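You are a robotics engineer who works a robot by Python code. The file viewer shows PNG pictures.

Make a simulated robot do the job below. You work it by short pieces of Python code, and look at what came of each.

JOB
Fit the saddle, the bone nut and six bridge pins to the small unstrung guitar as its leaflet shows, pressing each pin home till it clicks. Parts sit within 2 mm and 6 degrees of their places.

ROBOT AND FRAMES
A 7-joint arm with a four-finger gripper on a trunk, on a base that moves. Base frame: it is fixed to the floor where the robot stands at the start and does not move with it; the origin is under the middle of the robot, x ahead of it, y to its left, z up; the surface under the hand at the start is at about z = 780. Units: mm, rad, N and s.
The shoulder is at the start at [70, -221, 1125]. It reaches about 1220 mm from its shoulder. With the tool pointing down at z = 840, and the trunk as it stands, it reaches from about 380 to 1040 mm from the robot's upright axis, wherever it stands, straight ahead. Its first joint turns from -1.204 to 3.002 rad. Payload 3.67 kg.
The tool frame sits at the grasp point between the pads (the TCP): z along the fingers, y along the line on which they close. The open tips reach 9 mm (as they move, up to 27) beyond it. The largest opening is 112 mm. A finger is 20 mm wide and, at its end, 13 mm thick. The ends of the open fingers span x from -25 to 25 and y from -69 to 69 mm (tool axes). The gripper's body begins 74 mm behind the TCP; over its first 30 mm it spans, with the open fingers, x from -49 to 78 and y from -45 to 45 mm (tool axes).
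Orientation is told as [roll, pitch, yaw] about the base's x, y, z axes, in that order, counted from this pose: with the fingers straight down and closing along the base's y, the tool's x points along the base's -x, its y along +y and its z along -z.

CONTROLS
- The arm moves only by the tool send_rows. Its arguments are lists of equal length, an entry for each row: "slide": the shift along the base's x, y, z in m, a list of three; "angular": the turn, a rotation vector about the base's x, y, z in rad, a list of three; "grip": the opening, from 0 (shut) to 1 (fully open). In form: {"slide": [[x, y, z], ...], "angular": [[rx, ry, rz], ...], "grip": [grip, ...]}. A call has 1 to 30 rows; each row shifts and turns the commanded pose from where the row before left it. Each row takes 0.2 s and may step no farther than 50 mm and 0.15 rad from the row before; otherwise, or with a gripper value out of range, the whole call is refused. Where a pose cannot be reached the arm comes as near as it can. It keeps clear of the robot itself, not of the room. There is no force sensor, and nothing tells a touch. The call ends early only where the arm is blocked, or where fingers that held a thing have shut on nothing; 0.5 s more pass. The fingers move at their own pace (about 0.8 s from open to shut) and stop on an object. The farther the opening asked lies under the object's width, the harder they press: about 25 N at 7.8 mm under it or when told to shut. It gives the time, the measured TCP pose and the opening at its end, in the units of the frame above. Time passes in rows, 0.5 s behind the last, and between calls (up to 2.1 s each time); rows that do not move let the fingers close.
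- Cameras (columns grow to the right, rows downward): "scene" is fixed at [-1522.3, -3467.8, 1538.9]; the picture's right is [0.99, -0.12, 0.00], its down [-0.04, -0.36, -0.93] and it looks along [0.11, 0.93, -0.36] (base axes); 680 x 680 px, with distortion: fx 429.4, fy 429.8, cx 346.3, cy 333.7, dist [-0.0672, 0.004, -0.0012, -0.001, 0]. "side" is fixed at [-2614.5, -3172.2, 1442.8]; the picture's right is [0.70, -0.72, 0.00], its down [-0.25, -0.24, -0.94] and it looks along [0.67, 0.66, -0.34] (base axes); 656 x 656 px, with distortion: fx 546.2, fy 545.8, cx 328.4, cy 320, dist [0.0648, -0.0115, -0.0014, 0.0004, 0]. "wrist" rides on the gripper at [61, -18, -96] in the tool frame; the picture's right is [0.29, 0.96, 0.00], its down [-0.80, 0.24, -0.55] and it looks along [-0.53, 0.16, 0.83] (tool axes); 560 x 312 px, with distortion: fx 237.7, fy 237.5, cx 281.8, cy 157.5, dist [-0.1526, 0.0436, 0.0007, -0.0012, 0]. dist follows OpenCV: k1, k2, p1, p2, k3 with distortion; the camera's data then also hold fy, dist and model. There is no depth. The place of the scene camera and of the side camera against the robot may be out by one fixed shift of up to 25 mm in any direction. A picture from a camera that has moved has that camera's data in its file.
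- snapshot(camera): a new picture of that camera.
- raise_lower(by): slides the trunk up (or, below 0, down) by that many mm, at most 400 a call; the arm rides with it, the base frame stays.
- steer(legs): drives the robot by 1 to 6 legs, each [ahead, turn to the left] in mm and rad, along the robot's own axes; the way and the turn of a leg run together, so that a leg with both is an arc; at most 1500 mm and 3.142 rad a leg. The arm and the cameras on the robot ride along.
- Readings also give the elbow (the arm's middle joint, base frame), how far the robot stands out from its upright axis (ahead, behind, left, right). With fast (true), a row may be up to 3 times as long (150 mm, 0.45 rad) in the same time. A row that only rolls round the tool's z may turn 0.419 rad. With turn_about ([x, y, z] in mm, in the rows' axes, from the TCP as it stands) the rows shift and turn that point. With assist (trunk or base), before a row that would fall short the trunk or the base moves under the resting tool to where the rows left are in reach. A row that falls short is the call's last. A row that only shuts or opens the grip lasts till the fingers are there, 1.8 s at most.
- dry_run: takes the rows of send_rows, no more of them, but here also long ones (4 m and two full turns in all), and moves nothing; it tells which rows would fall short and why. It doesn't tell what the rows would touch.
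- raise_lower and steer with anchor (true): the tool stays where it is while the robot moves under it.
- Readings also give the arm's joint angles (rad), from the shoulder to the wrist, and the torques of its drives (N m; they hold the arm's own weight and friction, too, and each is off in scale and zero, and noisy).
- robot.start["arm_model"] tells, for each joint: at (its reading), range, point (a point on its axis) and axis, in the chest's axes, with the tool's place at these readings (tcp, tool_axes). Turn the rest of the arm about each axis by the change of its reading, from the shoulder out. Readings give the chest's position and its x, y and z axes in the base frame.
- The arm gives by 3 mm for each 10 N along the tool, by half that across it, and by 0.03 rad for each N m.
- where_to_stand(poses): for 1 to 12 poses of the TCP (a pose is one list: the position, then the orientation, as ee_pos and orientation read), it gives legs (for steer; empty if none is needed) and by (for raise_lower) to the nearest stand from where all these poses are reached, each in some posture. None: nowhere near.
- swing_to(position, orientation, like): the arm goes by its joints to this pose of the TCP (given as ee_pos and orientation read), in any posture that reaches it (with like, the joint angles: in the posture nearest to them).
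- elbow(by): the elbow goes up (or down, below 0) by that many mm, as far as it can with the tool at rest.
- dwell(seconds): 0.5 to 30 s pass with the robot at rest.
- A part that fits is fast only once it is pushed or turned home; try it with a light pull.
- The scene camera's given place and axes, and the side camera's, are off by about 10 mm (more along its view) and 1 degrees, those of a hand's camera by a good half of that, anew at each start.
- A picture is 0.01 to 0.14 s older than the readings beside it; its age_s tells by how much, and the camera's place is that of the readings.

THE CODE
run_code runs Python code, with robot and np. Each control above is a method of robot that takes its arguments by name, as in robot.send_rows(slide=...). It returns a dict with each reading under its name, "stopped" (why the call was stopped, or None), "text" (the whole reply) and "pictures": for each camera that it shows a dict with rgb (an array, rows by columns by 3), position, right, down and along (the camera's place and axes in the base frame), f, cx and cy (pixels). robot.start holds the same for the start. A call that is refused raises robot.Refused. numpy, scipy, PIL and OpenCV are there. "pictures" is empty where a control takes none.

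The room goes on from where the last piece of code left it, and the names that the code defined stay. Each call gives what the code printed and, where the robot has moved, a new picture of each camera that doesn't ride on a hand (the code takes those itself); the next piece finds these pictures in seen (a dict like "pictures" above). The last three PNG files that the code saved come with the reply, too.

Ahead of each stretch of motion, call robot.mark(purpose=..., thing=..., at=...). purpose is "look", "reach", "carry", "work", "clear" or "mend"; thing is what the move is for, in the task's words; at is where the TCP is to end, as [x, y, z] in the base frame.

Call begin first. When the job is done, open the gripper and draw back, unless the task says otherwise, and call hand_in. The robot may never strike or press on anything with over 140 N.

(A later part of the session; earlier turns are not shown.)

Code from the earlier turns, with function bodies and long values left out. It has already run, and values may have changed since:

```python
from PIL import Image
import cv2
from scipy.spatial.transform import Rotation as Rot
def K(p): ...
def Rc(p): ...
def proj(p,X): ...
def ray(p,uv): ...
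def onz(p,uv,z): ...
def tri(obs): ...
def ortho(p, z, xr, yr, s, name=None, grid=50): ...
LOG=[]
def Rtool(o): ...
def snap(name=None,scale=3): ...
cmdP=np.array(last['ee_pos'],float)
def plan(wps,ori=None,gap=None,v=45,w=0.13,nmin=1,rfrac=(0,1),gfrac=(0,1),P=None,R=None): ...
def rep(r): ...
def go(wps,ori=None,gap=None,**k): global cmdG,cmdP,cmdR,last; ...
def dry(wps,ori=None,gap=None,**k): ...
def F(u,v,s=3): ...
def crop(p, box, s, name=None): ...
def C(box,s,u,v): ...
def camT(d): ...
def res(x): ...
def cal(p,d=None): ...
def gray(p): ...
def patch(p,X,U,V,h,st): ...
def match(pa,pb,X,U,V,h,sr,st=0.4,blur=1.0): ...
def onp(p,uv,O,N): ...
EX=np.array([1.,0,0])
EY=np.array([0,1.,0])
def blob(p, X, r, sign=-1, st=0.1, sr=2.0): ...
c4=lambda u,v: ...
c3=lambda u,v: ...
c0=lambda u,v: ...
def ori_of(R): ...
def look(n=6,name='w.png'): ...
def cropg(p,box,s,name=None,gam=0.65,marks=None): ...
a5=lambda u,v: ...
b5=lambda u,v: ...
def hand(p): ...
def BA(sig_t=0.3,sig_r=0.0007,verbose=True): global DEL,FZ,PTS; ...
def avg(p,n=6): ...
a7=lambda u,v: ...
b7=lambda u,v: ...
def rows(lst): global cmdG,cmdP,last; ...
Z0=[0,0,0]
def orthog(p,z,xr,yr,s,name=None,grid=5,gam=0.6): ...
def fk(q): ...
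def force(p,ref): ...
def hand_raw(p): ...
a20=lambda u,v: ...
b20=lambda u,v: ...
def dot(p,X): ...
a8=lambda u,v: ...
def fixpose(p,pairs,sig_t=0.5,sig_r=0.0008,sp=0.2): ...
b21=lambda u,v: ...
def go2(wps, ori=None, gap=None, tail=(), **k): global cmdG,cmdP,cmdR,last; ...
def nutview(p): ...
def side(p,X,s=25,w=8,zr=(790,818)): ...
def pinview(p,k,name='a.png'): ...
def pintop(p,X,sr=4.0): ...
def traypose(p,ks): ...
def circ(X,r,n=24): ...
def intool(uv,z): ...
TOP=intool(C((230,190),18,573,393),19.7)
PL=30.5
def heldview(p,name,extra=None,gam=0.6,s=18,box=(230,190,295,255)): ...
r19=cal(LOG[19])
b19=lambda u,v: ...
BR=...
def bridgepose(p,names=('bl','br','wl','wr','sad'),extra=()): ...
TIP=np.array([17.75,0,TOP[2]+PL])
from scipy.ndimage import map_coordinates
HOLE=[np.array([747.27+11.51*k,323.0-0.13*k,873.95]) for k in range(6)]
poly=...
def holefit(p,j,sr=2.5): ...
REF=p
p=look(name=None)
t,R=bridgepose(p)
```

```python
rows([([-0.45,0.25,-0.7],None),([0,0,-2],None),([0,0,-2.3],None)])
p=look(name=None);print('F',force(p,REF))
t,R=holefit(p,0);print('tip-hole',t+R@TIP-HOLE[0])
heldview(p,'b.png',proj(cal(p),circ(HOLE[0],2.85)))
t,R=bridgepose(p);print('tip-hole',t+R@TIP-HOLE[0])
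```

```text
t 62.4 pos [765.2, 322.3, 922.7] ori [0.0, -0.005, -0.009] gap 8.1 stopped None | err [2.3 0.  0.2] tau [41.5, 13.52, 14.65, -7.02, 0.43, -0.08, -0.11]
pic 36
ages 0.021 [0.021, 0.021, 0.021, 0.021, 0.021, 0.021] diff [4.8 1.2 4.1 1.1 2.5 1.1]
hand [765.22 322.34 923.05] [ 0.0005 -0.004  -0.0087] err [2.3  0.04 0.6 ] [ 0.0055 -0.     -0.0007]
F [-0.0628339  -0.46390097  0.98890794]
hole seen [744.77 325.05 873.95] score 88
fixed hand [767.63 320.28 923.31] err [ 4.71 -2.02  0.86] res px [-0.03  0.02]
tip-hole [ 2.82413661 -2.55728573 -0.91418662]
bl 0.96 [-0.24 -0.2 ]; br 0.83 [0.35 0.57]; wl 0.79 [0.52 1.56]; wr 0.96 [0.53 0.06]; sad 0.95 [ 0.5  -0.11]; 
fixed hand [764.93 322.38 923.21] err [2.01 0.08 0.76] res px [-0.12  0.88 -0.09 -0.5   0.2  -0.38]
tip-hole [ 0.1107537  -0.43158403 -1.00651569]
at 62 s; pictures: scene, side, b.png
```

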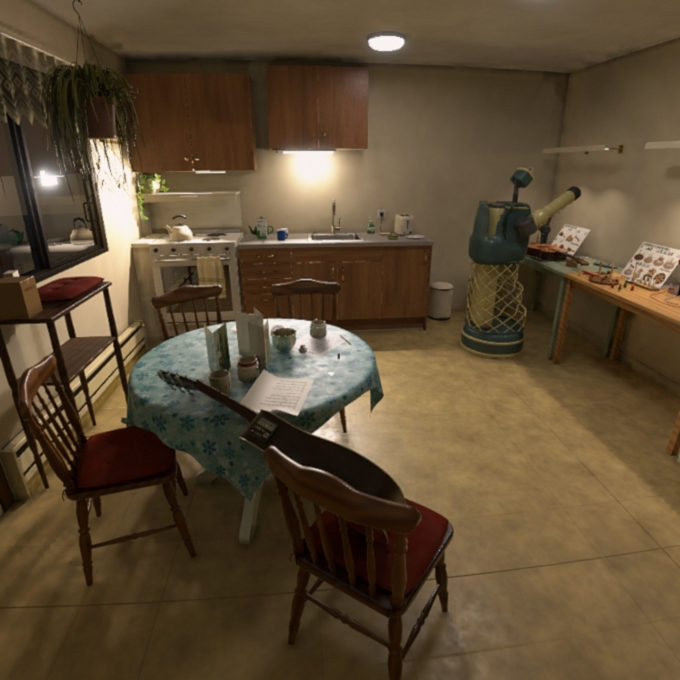

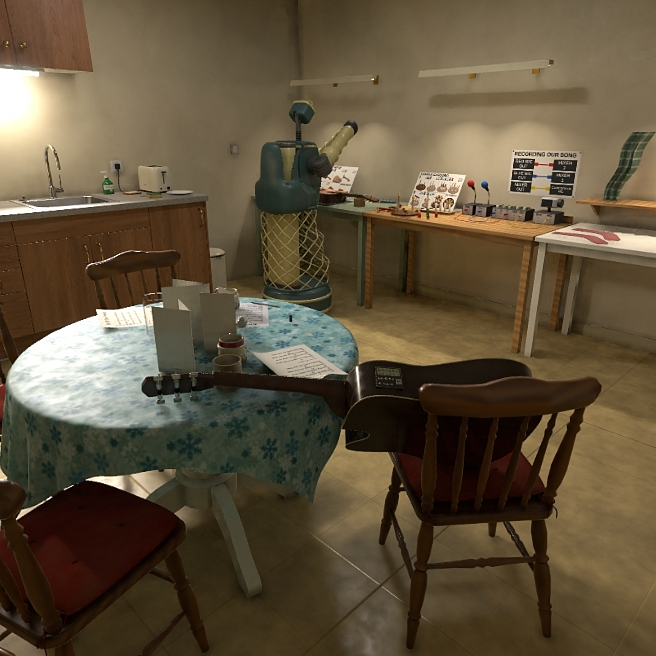

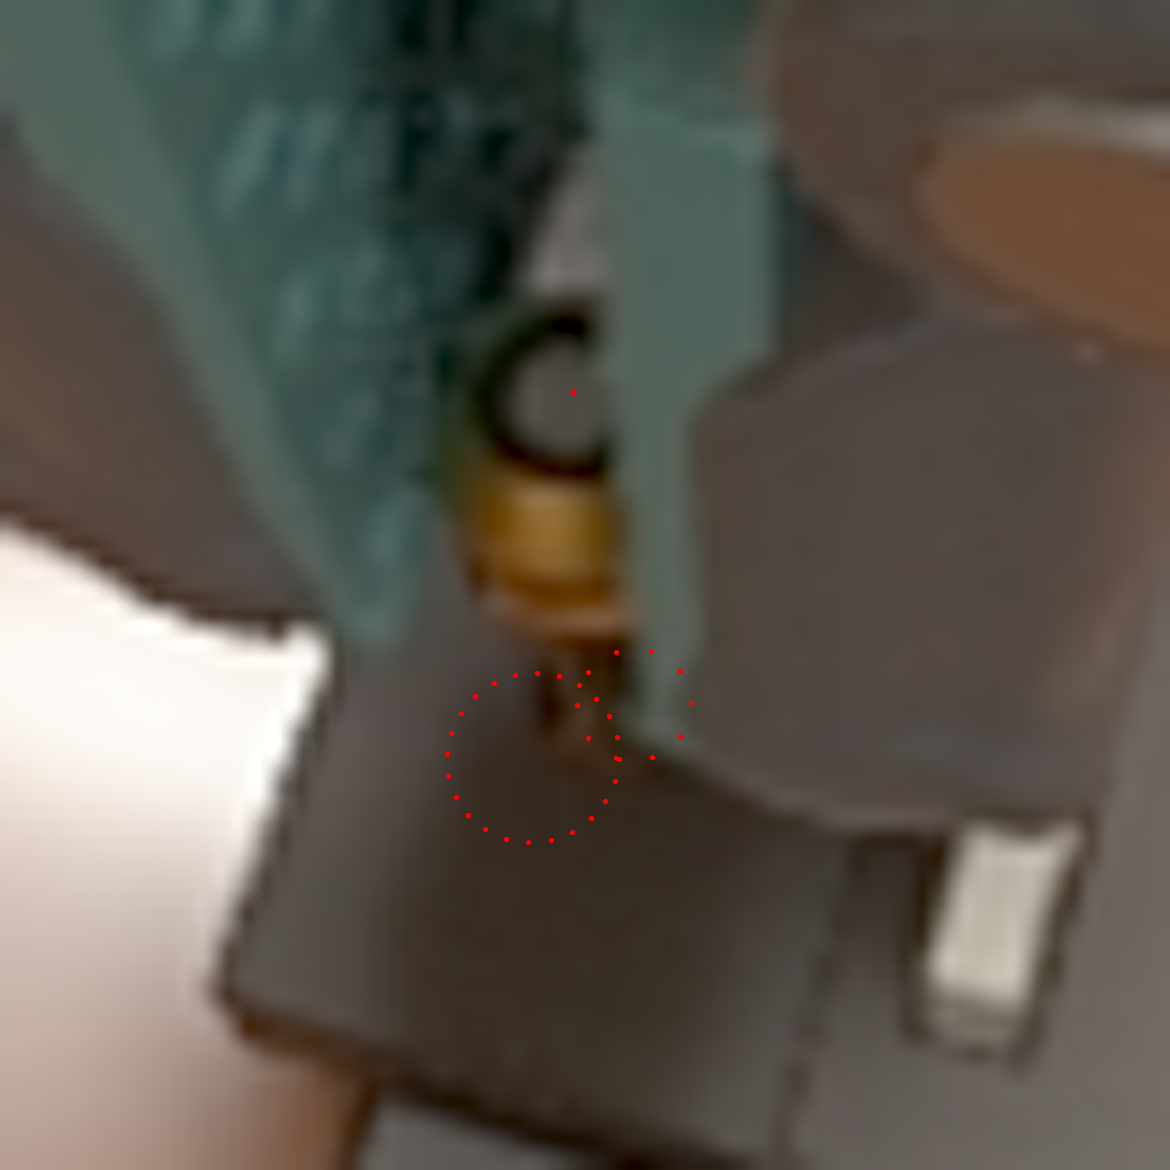

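```python
rows([([0,0.1,-1.2],None),([0,0,-1.8],None)])
p=look(name=None);Fz=force(p,REF);print('F',Fz)
t,R=bridgepose(p,('wr','sad'));print('tip-hole',t+R@TIP-HOLE[0])
heldview(p,'a.png',proj(cal(p),circ(HOLE[0],2.85)))
if Fz[2]<3.5:
    rows([([0,0,-3],None),([0,0,-4],None),([0,0,-4],None),([0,0,-2],None)])
    p=look(name=None);Fz=force(p,REF);print('F',Fz)
    t,R=bridgepose(p,('wr','sad'));print('tip-hole',t+R@TIP-HOLE[0])
    heldview(p,'b.png',proj(cal(p),circ(HOLE[0],2.85)))
```

```text
t 63.3 pos [765.3, 321.6, 918.5] ori [0.0, -0.005, -0.009] gap 8.1 stopped None | err [ 2.4 -0.8 -1. ] tau [41.7, 13.97, 14.3, -7.2, 0.65, -0.04, -0.06]
pic 37
ages 0.024 [0.024, 0.024, 0.024, 0.024, 0.024, 0.024] diff [2.1 1.2 2.9 1.1 1.6 1.4]
hand [765.2  321.4  918.86] [ 0.0001 -0.0043 -0.0088] err [ 2.29 -1.   -0.59] [ 0.0051 -0.0003 -0.0008]
F [-0.09053699 -0.24959011  0.61596454]
wr 0.97 [ 0.58 -0.73]; sad 0.93 [ 0.56 -0.92]; 
fixed hand [764.65 322.2  918.86] err [ 1.73 -0.2  -0.59] res px [-0.12 -0.08  0.21  0.05]
tip-hole [-0.15364777 -0.63628684 -5.36562209]
t 64.3 pos [765.6, 323.0, 909.3] ori [0.0, -0.004, -0.009] gap 8.1 stopped None | err [2.7 0.6 2.8] tau [38.38, 11.52, 10.66, -5.35, 0.38, -0.23, -0.22]
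pic 38
ages 0.044 [0.044, 0.044, 0.044, 0.044, 0.044, 0.044] diff [2.5 2.3 1.1 1.4 3.8 1.7]
hand [765.31 322.47 910.2 ] [ 0.0008 -0.0034 -0.0088] err [2.4  0.07 3.75] [ 0.0058  0.0006 -0.0008]
F [-0.71666456  0.38780296  8.8600947 ]
wr 0.94 [0.61 0.22]; sad 0.76 [-0.34 -0.16]; 
fixed hand [764.75 322.26 910.1 ] err [ 1.83 -0.14  3.65] res px [-0.   -0.06]
tip-hole [ -0.10067423  -0.54658595 -14.10641817]
at 64 s; pictures: scene, side, a.png, b.png
```

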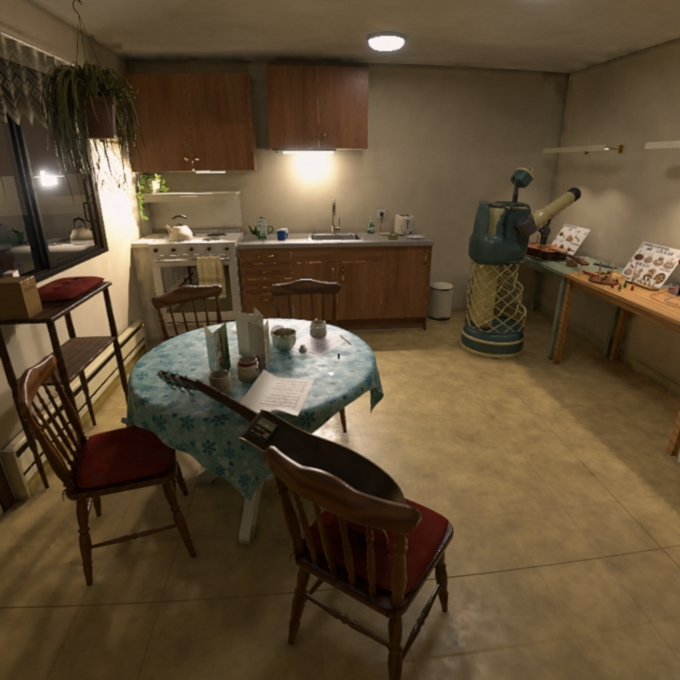

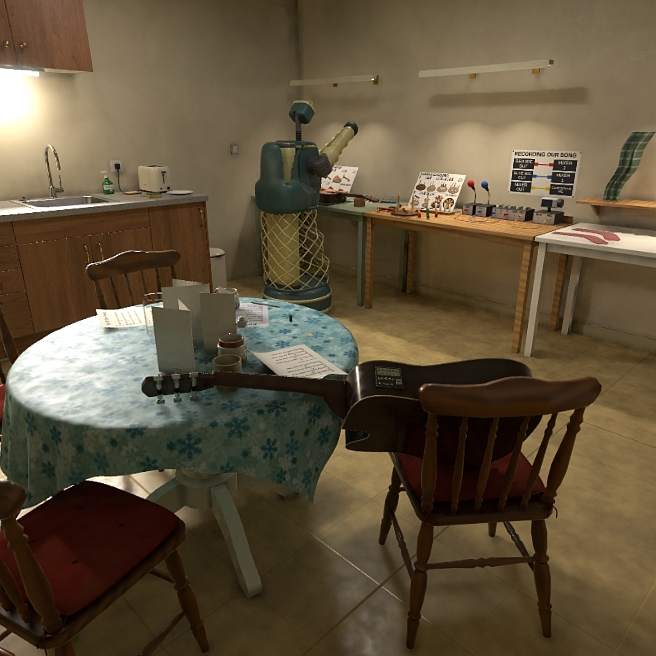

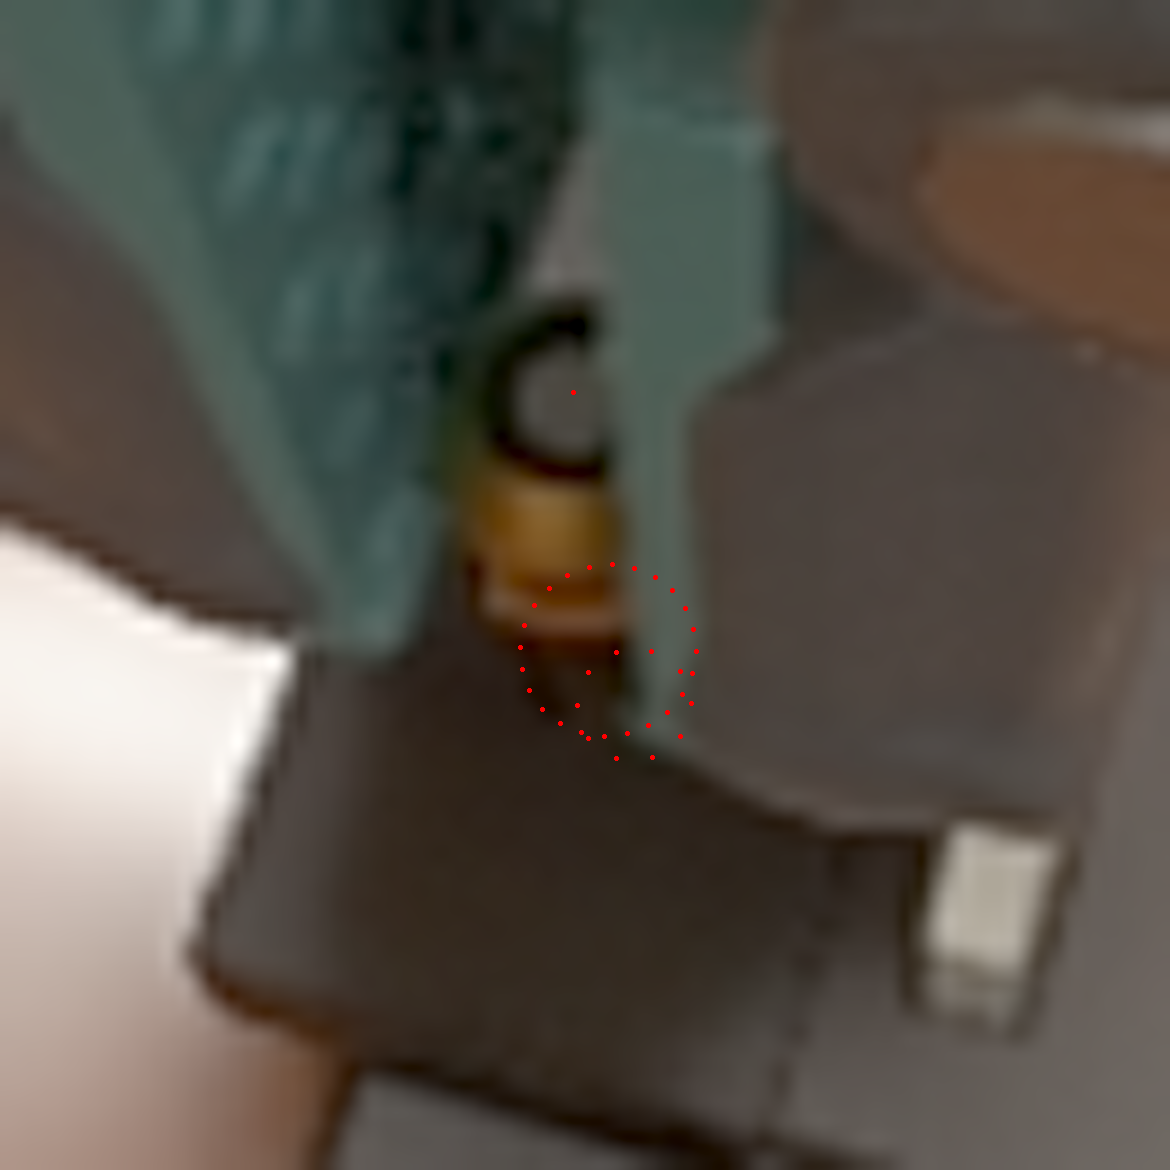

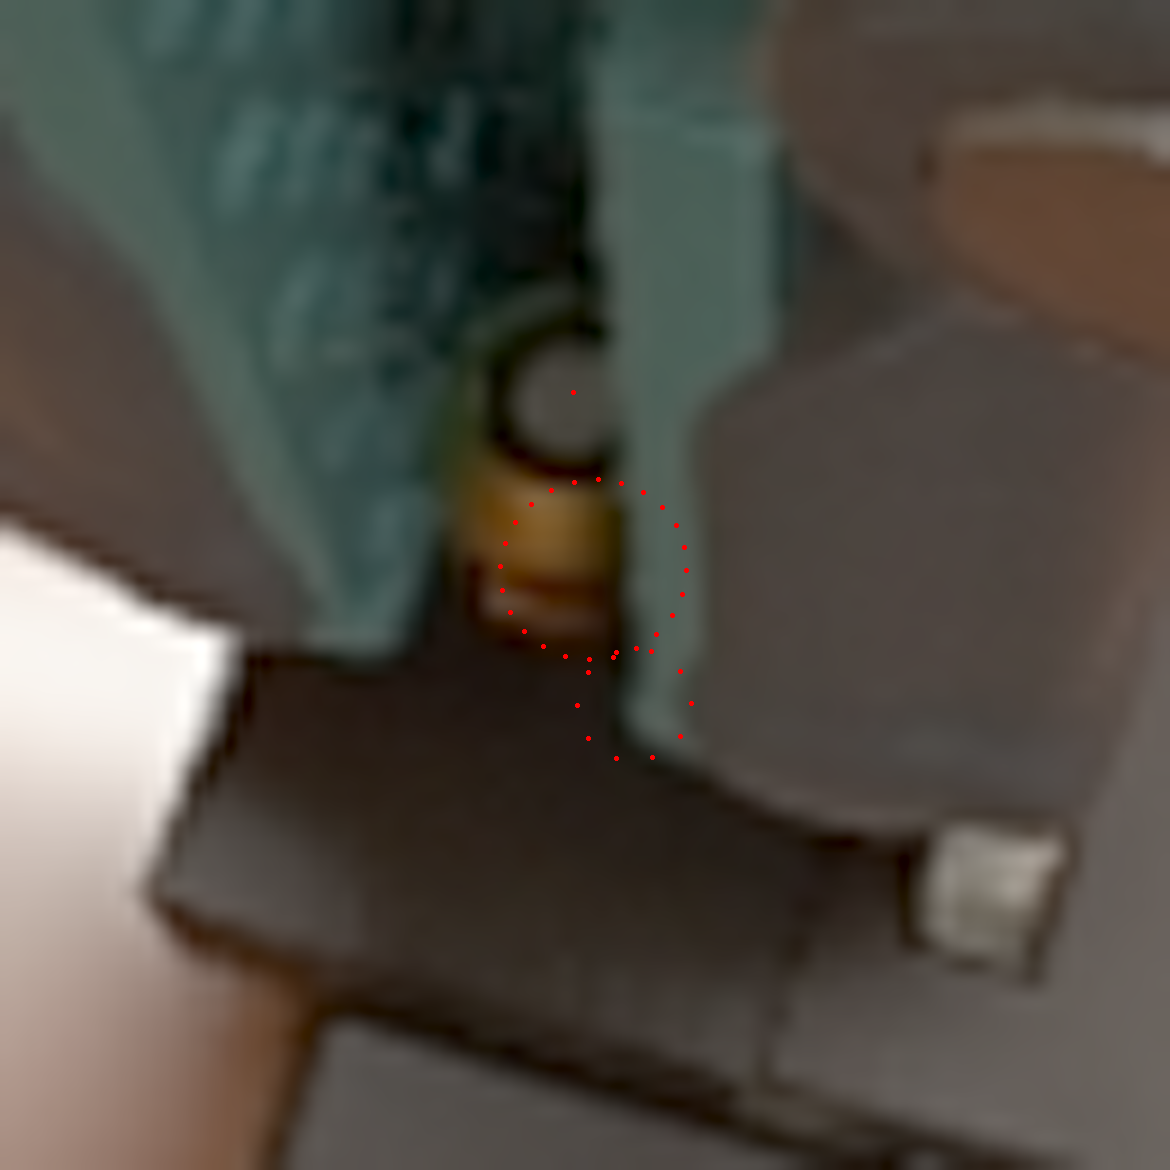

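```python
robot.mark(purpose="work",thing="bridge pin",at=[765,323,908])
def depth(p,ref):
    # precise hand shift against a near reference picture, from the bridge's edges
    out=[]
    for n in ('bl','br','wl','wr'):
        u,sc=match(ref,p,BR[n],EX,EY,3.0,3.0,st=0.1,blur=0.4)
        if sc>0.9: out.append((BR[n],u))
    for X in ([703.5,326.5,871],[703.3,302.5,871]):
        u,sc=match(ref,p,np.array(X),EX,EY,3.0,3.0,st=0.1,blur=0.4)
        if sc>0.9: out.append((np.array(X),u))
    return fixpose(p,out,sig_t=1.0,sig_r=0.001,sp=0.1) if out else hand(p)
P38=p
rows([([0,0.15,-2],None),([0,0,-2],None)])
p=look(name=None);print('F',force(p,REF));depth(p,P38)
heldview(p,'a.png',proj(cal(p),circ(HOLE[0],2.85)))
```

```text
t 65.0 pos [765.4, 323.2, 908.8] ori [-0.002, -0.005, -0.009] gap 8.1 stopped None | err [2.5 0.7 6.3] tau [34.69, 8.53, 9.24, -2.04, 0.67, -0.03, -0.09]
pic 39
ages 0.046 [0.046, 0.046, 0.046, 0.046, 0.046, 0.046] diff [4.5 3.1 3.9 2.4 2.7 1.9]
hand [764.89 322.03 908.59] [-0.0019 -0.0043 -0.0083] err [ 1.97 -0.52  6.14] [ 0.0031 -0.0003 -0.0003]
F [ 1.87908739 -0.00751081 15.74461861]
fixed hand [764.57 322.29 910.2 ] err [ 1.66 -0.26  7.75] res px [-0.04  0.09 -0.19 -0.08  0.04 -0.03  0.2   0.03]
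at 65 s; pictures: scene, side, a.png
```

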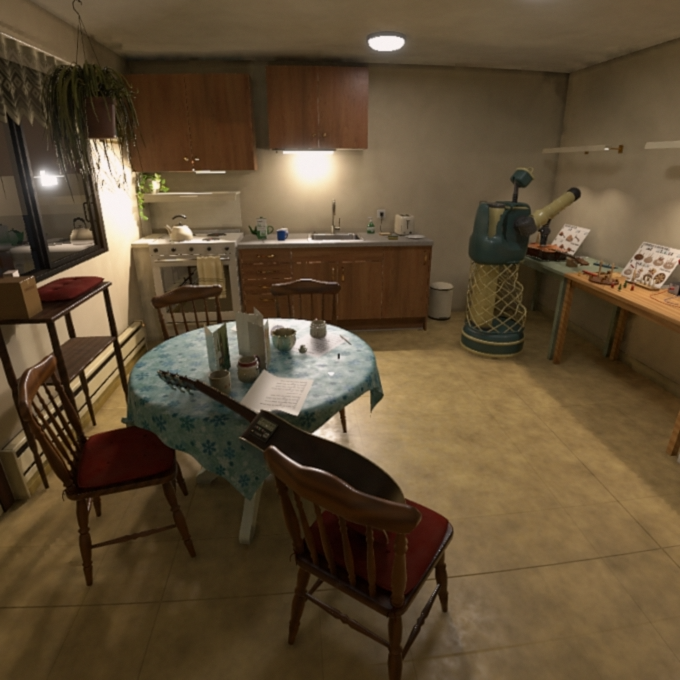

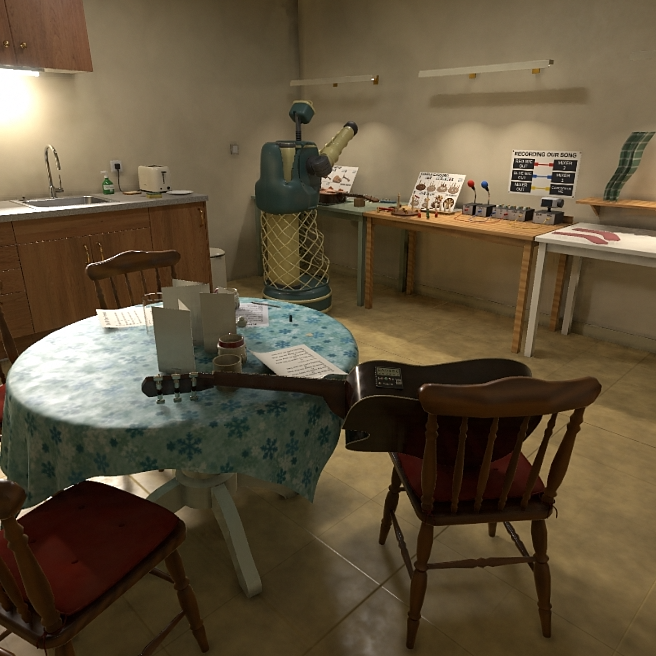

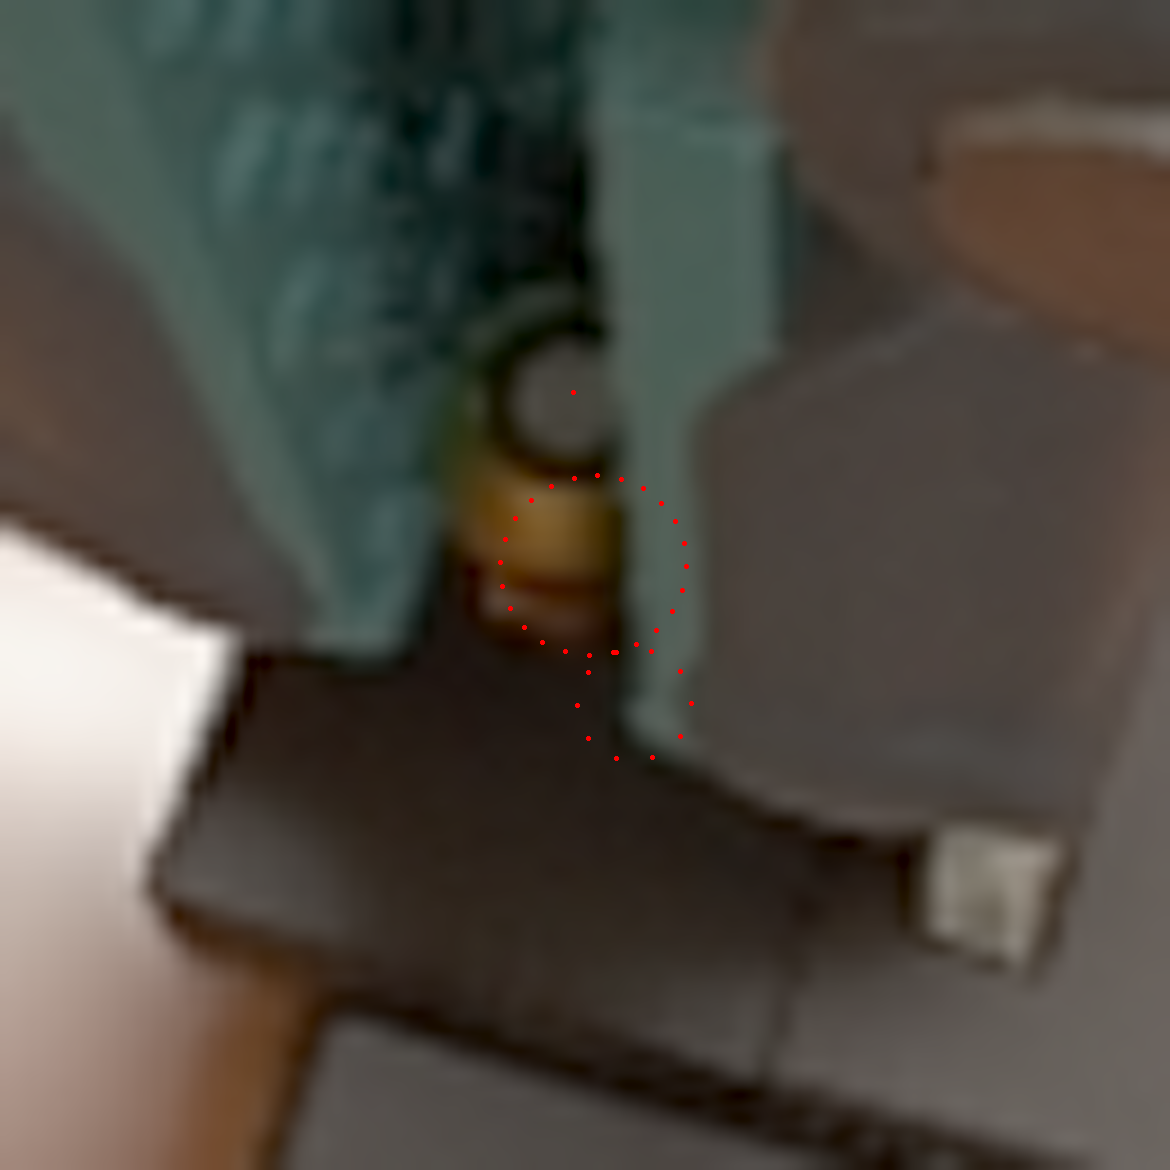

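```python
rows([([0,0,-2],None),([0,0,-1.5],None)])
p=look(name=None);print('F',force(p,REF));t,R=depth(p,P38)
heldview(p,'a.png',proj(cal(p),circ(HOLE[0],2.85)))
if abs(t[2]-910.1)<1.0:
    up=t[2]+0.7+2.5-cmdP[2]
    rows([([0,0,up*f],None) for f in(.35,.35,.2,.1)])
    p=look(name=None);print('F',force(p,REF));t,R=depth(p,P38)
    heldview(p,'b.png',proj(cal(p),circ(HOLE[0],2.85)))
```

```text
t 65.7 pos [765.7, 322.4, 907.7] ori [-0.005, -0.003, -0.008] gap 8.1 stopped None | err [ 2.8 -0.1  8.8] tau [32.23, 8.0, 5.78, -0.75, 0.29, 0.03, -0.04]
pic 40
ages 0.045 [0.045, 0.045, 0.045, 0.045, 0.045, 0.045] diff [1.4 1.1 1.3 3.1 1.6 1.7]
hand [765.05 322.35 907.78] [-0.0052 -0.0028 -0.0081] err [ 2.13 -0.2   8.83] [-0.0002  0.0012 -0.0001]
F [ 0.23167361  0.7199834  22.3428361 ]
fixed hand [764.6  322.55 910.  ] err [ 1.69  0.   11.05] res px [-0.09  0.07 -0.32 -0.12  0.1  -0.01  0.31  0.07]
t 66.9 pos [766.2, 321.2, 912.3] ori [-0.002, -0.003, -0.009] gap 8.1 stopped None | err [ 3.3 -1.3 -0.9] tau [42.74, 15.51, 14.57, -6.25, 0.42, -0.26, -0.06]
pic 41
ages 0.035 [0.035, 0.035, 0.035, 0.035, 0.035, 0.035] diff [1.6 1.3 2.7 1.6 2.3 5.3]
hand [765.05 321.51 912.29] [-0.0026 -0.0027 -0.0092] err [ 2.13 -1.04 -0.9 ] [ 0.0024  0.0013 -0.0012]
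F [ 0.44719396  1.73350454 -1.27226997]
fixed hand [764.7  322.13 912.63] err [ 1.78 -0.42 -0.56] res px [ 0.13  0.1  -0.11  0.04 -0.16 -0.19  0.14  0.05]
at 67 s; pictures: scene, side, a.png, b.png
```

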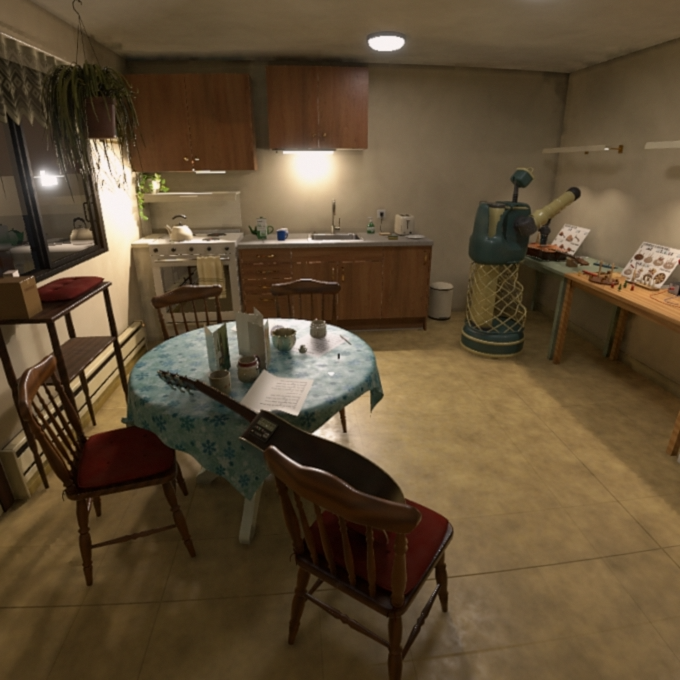

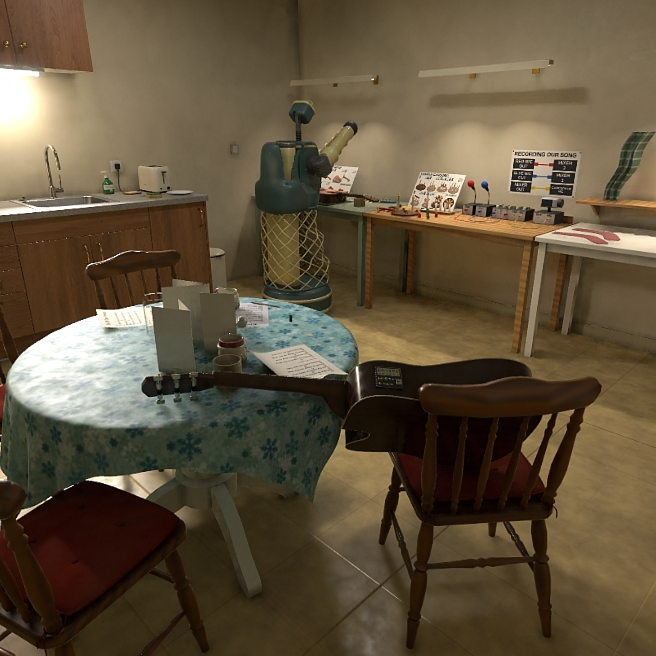

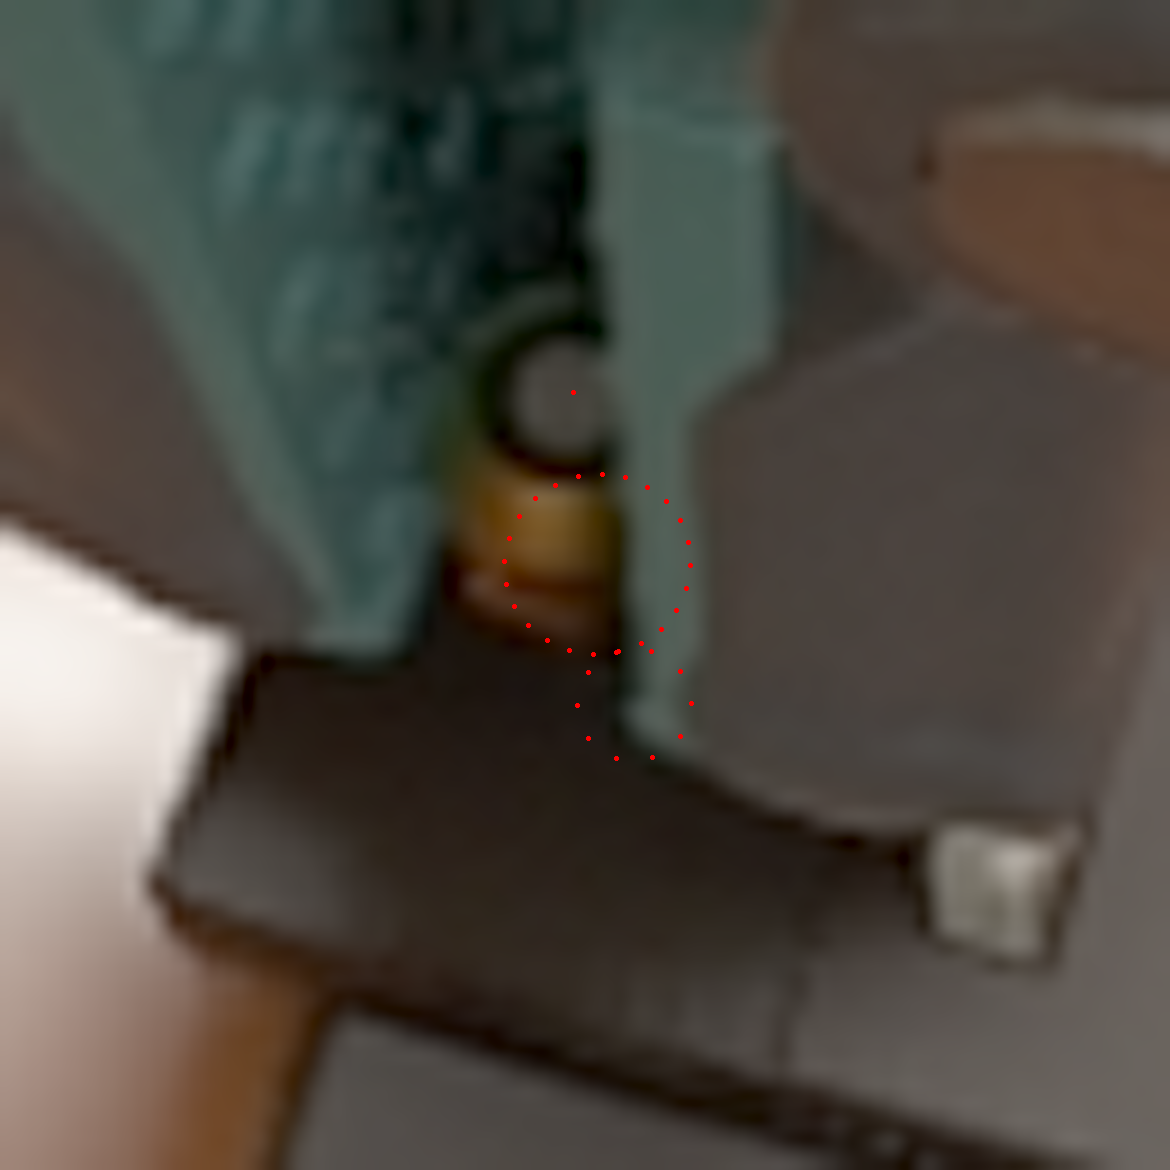

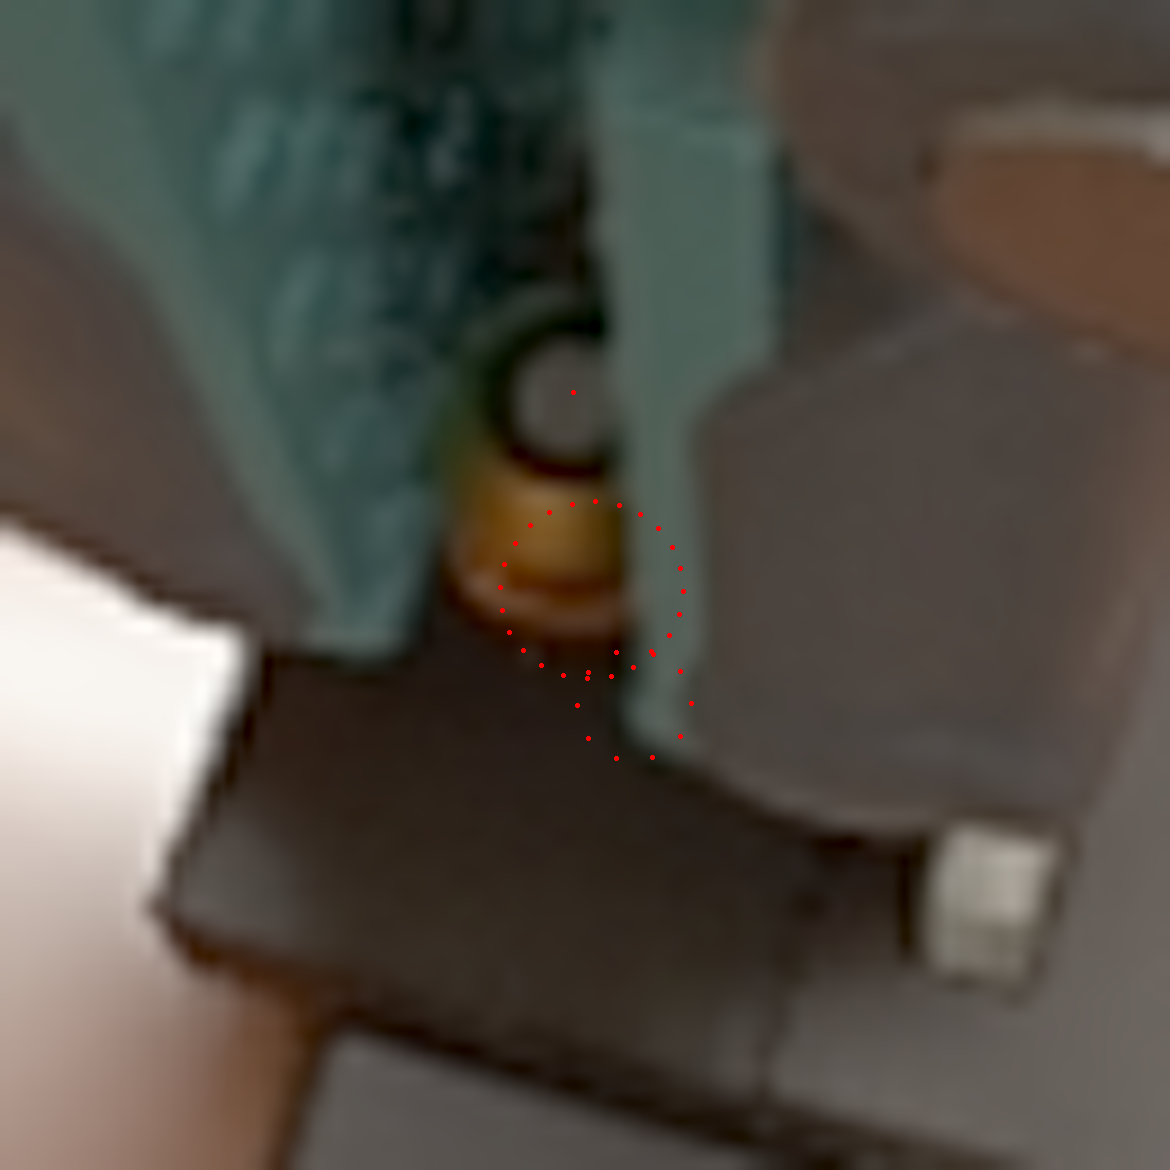

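```python
for i in range(34,42):
    q=LOG[i];x,Rq,J=fk(q['q']);print(i,np.round(x,1),np.round(Rot.from_matrix(Rq).as_euler('xyz'),4),np.round(ori_of(hand_raw(q)[1]),4),q['tau'])
for i in range(11,20):
    q=LOG[i];x,Rq,J=fk(q['q']);print(i,np.round(x,1),np.round(Rot.from_matrix(Rq).as_euler('xyz'),4),np.round(ori_of(hand_raw(q)[1]),4),q['tau'])
for z in (879,880,881,882,883): print(z,onz(r19,b19(655,200),z),onz(r19,b19(427,908),z))
def ana(a,b,name):
    A=gray(a)[::-1,::-1];B=gray(b)[::-1,::-1]*A.mean()/gray(b).mean()
    Image.fromarray(np.clip(128+4*(B-A),0,255).astype(np.uint8)).resize((1680,936),Image.BICUBIC).save(name)
ana(LOG[38],LOG[40],'a.png');crop(LOG[40],(0,0,560,312),3,'w.png')
Image.fromarray(np.hstack([np.array(cropg(LOG[i],(268,222,300,262),10)) for i in(37,38,39,40,41)])).save('b.png')
```

```text
34 [ 556.2  319.1 -193.1] [-0.0016 -0.0012 -0.0147] [ 0.0001 -0.0024 -0.0088] [42.56 13.86 14.33 -6.98  0.49 -0.05 -0.07]
35 [ 558.4  318.6 -197.9] [-0.0019 -0.0033 -0.0142] [ 0.0005 -0.0029 -0.0094] [42.93 12.73 14.36 -7.45  0.58 -0.11 -0.09]
36 [ 558.5  318.8 -203.2] [-0.0021 -0.004  -0.0148] [ 0.0005 -0.004  -0.0087] [41.5  13.52 14.65 -7.02  0.43 -0.08 -0.11]
37 [ 557.5  318.8 -207.4] [-0.002  -0.0031 -0.0149] [ 0.0001 -0.0043 -0.0088] [41.7  13.97 14.3  -7.2   0.65 -0.04 -0.06]
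38 [ 558.1  319.5 -216.6] [-0.0005 -0.     -0.0144] [ 0.0008 -0.0034 -0.0088] [38.38 11.52 10.66 -5.35  0.38 -0.23 -0.22]
39 [ 557.8  319.6 -217.2] [-0.0036 -0.0024 -0.0129] [-0.0019 -0.0043 -0.0083] [34.69  8.53  9.24 -2.04  0.67 -0.03 -0.09]
40 [ 559.3  319.8 -217.5] [-0.0062 -0.0038 -0.0145] [-0.0052 -0.0028 -0.0081] [32.23  8.    5.78 -0.75  0.29  0.03 -0.04]
41 [ 557.4  318.9 -212.8] [-0.0035 -0.0043 -0.0128] [-0.0026 -0.0027 -0.0092] [42.74 15.51 14.57 -6.25  0.42 -0.26 -0.06]
11 [ 569.1  305.6 -218.3] [ 0.0018  0.0027 -0.0108] [ 0.003   0.0036 -0.0051] [43.65 12.62 15.96 -6.27  0.6  -0.05 -0.14]
12 [ 569.4  305.8 -218.7] [ 0.0039  0.0025 -0.0113] [ 0.0051  0.0034 -0.0064] [37.48  9.25 11.76 -3.9   0.55  0.17 -0.06]
13 [ 568.8  305.  -219.4] [ 0.0033  0.0038 -0.0117] [ 0.0036  0.003  -0.006 ] [43.6  11.67 16.21 -6.78  0.53 -0.04 -0.02]
14 [ 569.4  305.1 -222.3] [ 0.0049  0.0022 -0.0113] [ 0.0043  0.0028 -0.0056] [41.72 12.63 13.58 -4.38  0.54 -0.62 -0.01]
15 [ 568.8  304.6 -223.9] [ 0.0017  0.0039 -0.0113] [ 0.0045  0.0025 -0.0064] [36.72  8.05 11.76 -2.81  0.94  0.14 -0.12]
16 [ 569.9  305.  -223.5] [ 0.0027  0.003  -0.0128] [ 0.0046  0.0023 -0.0064] [32.88  6.02  8.44 -0.61  0.78  0.27  0.06]
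17 [ 567.5  305.1 -219.5] [ 0.002   0.0034 -0.0118] [ 0.0026  0.0039 -0.0054] [44.19 12.44 15.05 -5.49  0.48 -0.14 -0.11]
18 [ 567.8  305.8 -224.8] [ 0.0039  0.0054 -0.0111] [ 0.0057  0.0014 -0.0056] [31.9   6.61  7.16 -2.04  0.52  0.61 -0.07]
19 [ 567.9  304.7 -190.9] [ 0.0002  0.0019 -0.0115] [-0.0006  0.0018 -0.0069] [42.54 11.96 15.42 -6.9   0.55 -0.17 -0.17]
879 [812.79863764 308.04856135 879.        ] [739.10343676 308.39085059 879.        ]
880 [812.17670826 307.91869866 880.        ] [738.98126272 308.2586667  880.        ]
881 [811.55477888 307.78883596 881.        ] [738.85908868 308.12648281 881.        ]
882 [810.9328495  307.65897326 882.        ] [738.73691464 307.99429892 882.        ]
883 [810.31092012 307.52911057 883.        ] [738.6147406  307.86211503 883.        ]
at 67 s; pictures: a.png, w.png, b.png
```

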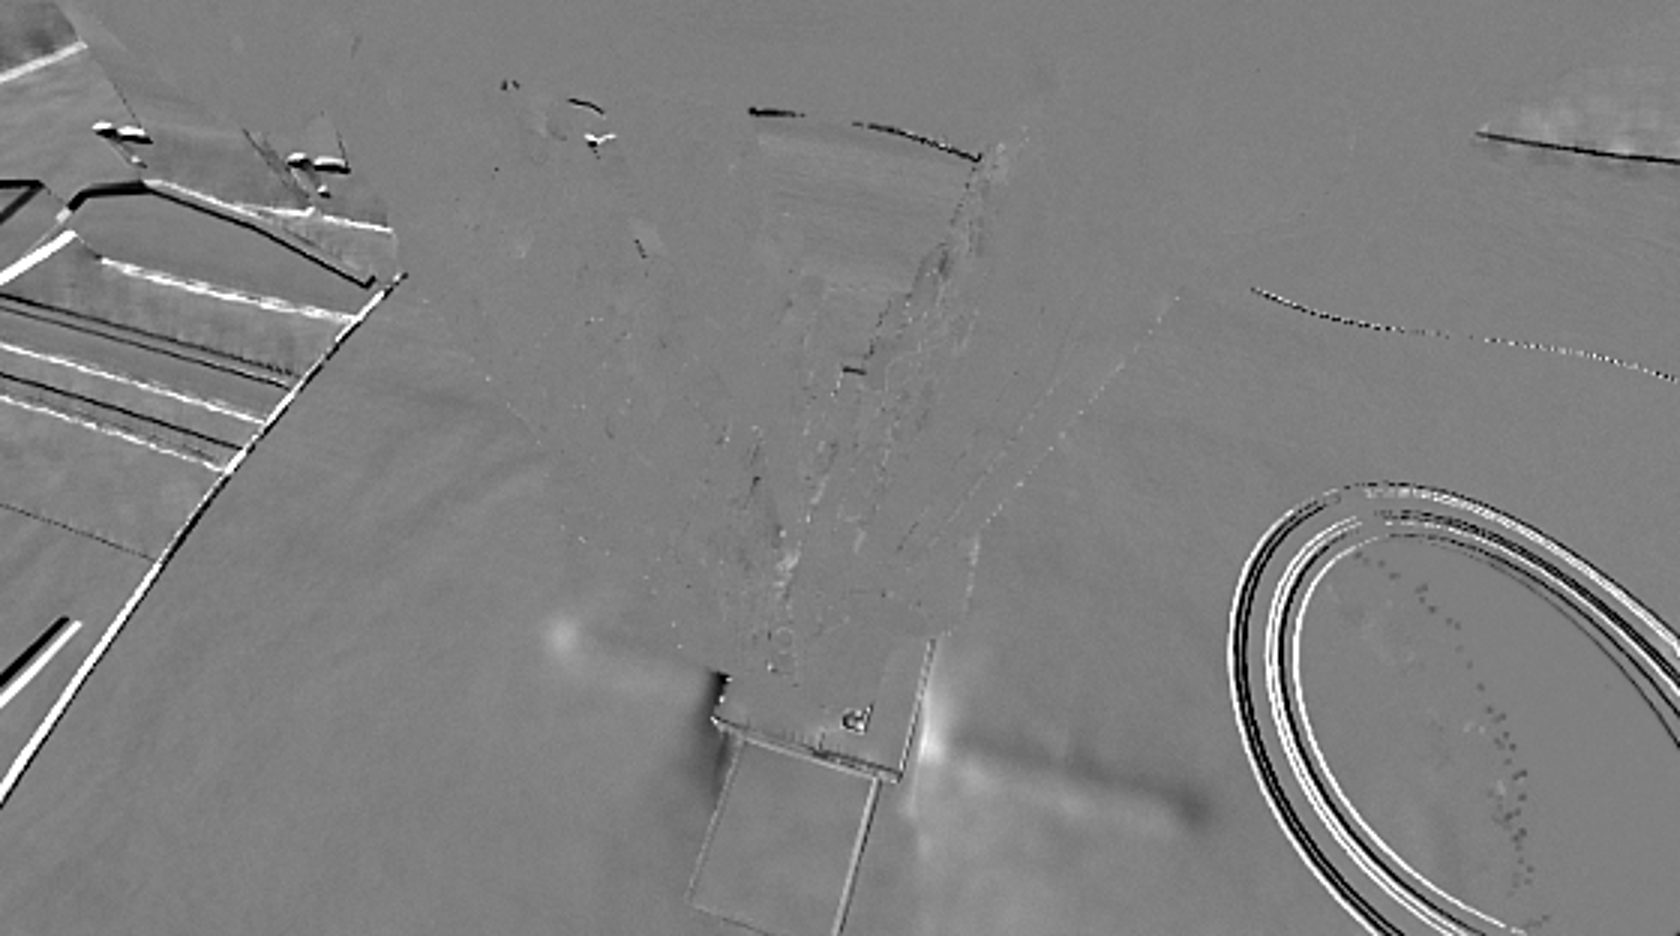

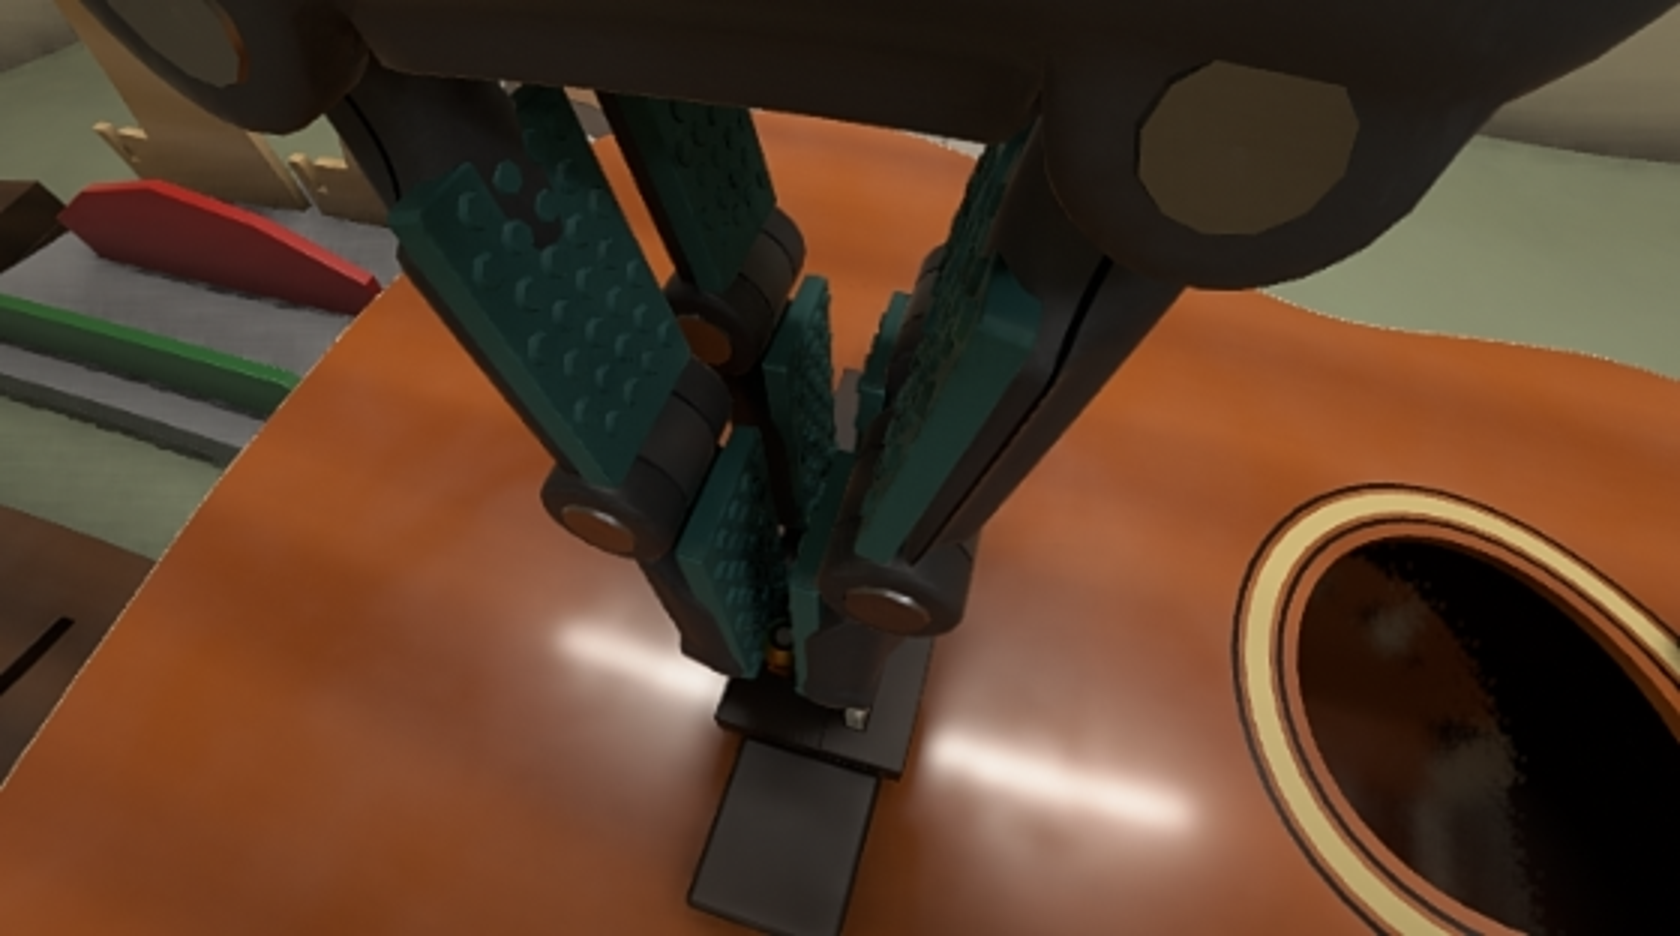

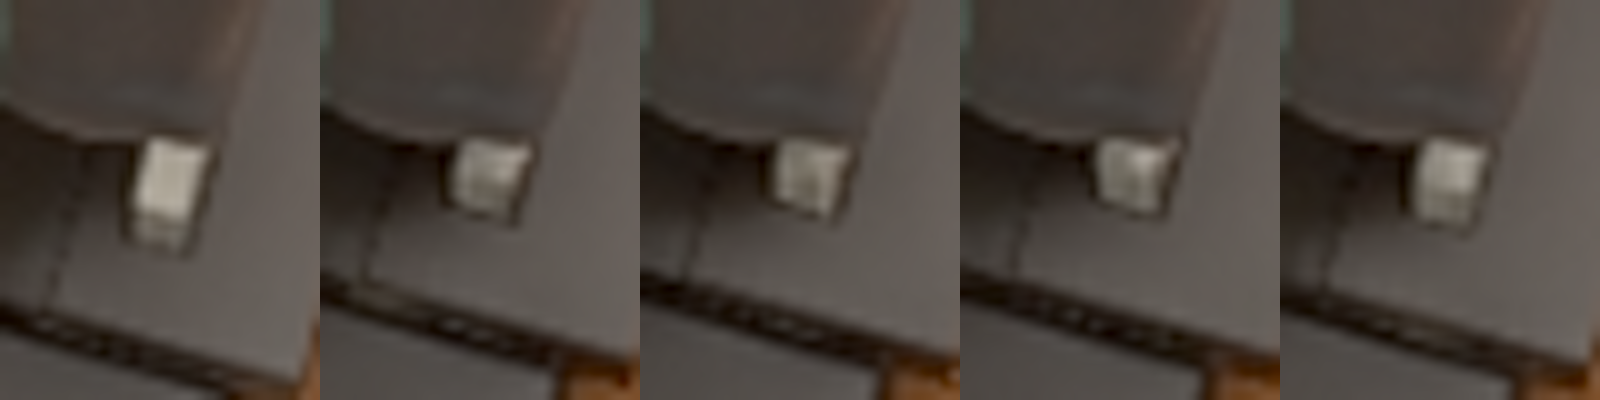

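```python
robot.mark(purpose="work",thing="bridge pin",at=[765,323,918])
rows([([0,0.3,-2],None),(Z0,None),(Z0,15),(Z0,15),([0,0,3],None),([0,0,5],None)])
p=look(name=None);t,R=bridgepose(p,('wl','wr','sad','br'))
cropg(p,(215,175,305,265),14,'a.png',gam=0.6,marks=proj(cal(p),[HOLE[0]+[0,0,z] for z in(0,5,10,15)]+HOLE[1:3]))
```

```text
t 68.6 pos [765.4, 322.9, 918.3] ori [-0.002, -0.005, -0.009] gap 14.9 stopped None | err [ 2.5  0.1 -0.9] tau [42.33, 14.14, 13.96, -6.55, 0.57, -0.18, -0.14]
pic 42
ages 0.024 [0.024, 0.024, 0.024, 0.024, 0.024, 0.024] diff [1.2 3.2 1.4 1.2 1.2 1.4]
hand [764.56 322.2  917.81] [-0.0029 -0.005  -0.009 ] err [ 1.65 -0.65 -1.38] [ 0.0021 -0.001  -0.001 ]
wl 0.68 [ 0.39 -0.4 ]; wr 0.95 [ 0.29 -0.68]; sad 0.83 [-0.91 -0.77]; br 0.77 [ 0.04 -0.15]; 
fixed hand [764.3  322.83 917.76] err [ 1.38 -0.02 -1.43] res px [ 0.07 -0.01]
at 69 s; pictures: scene, side, a.png
```

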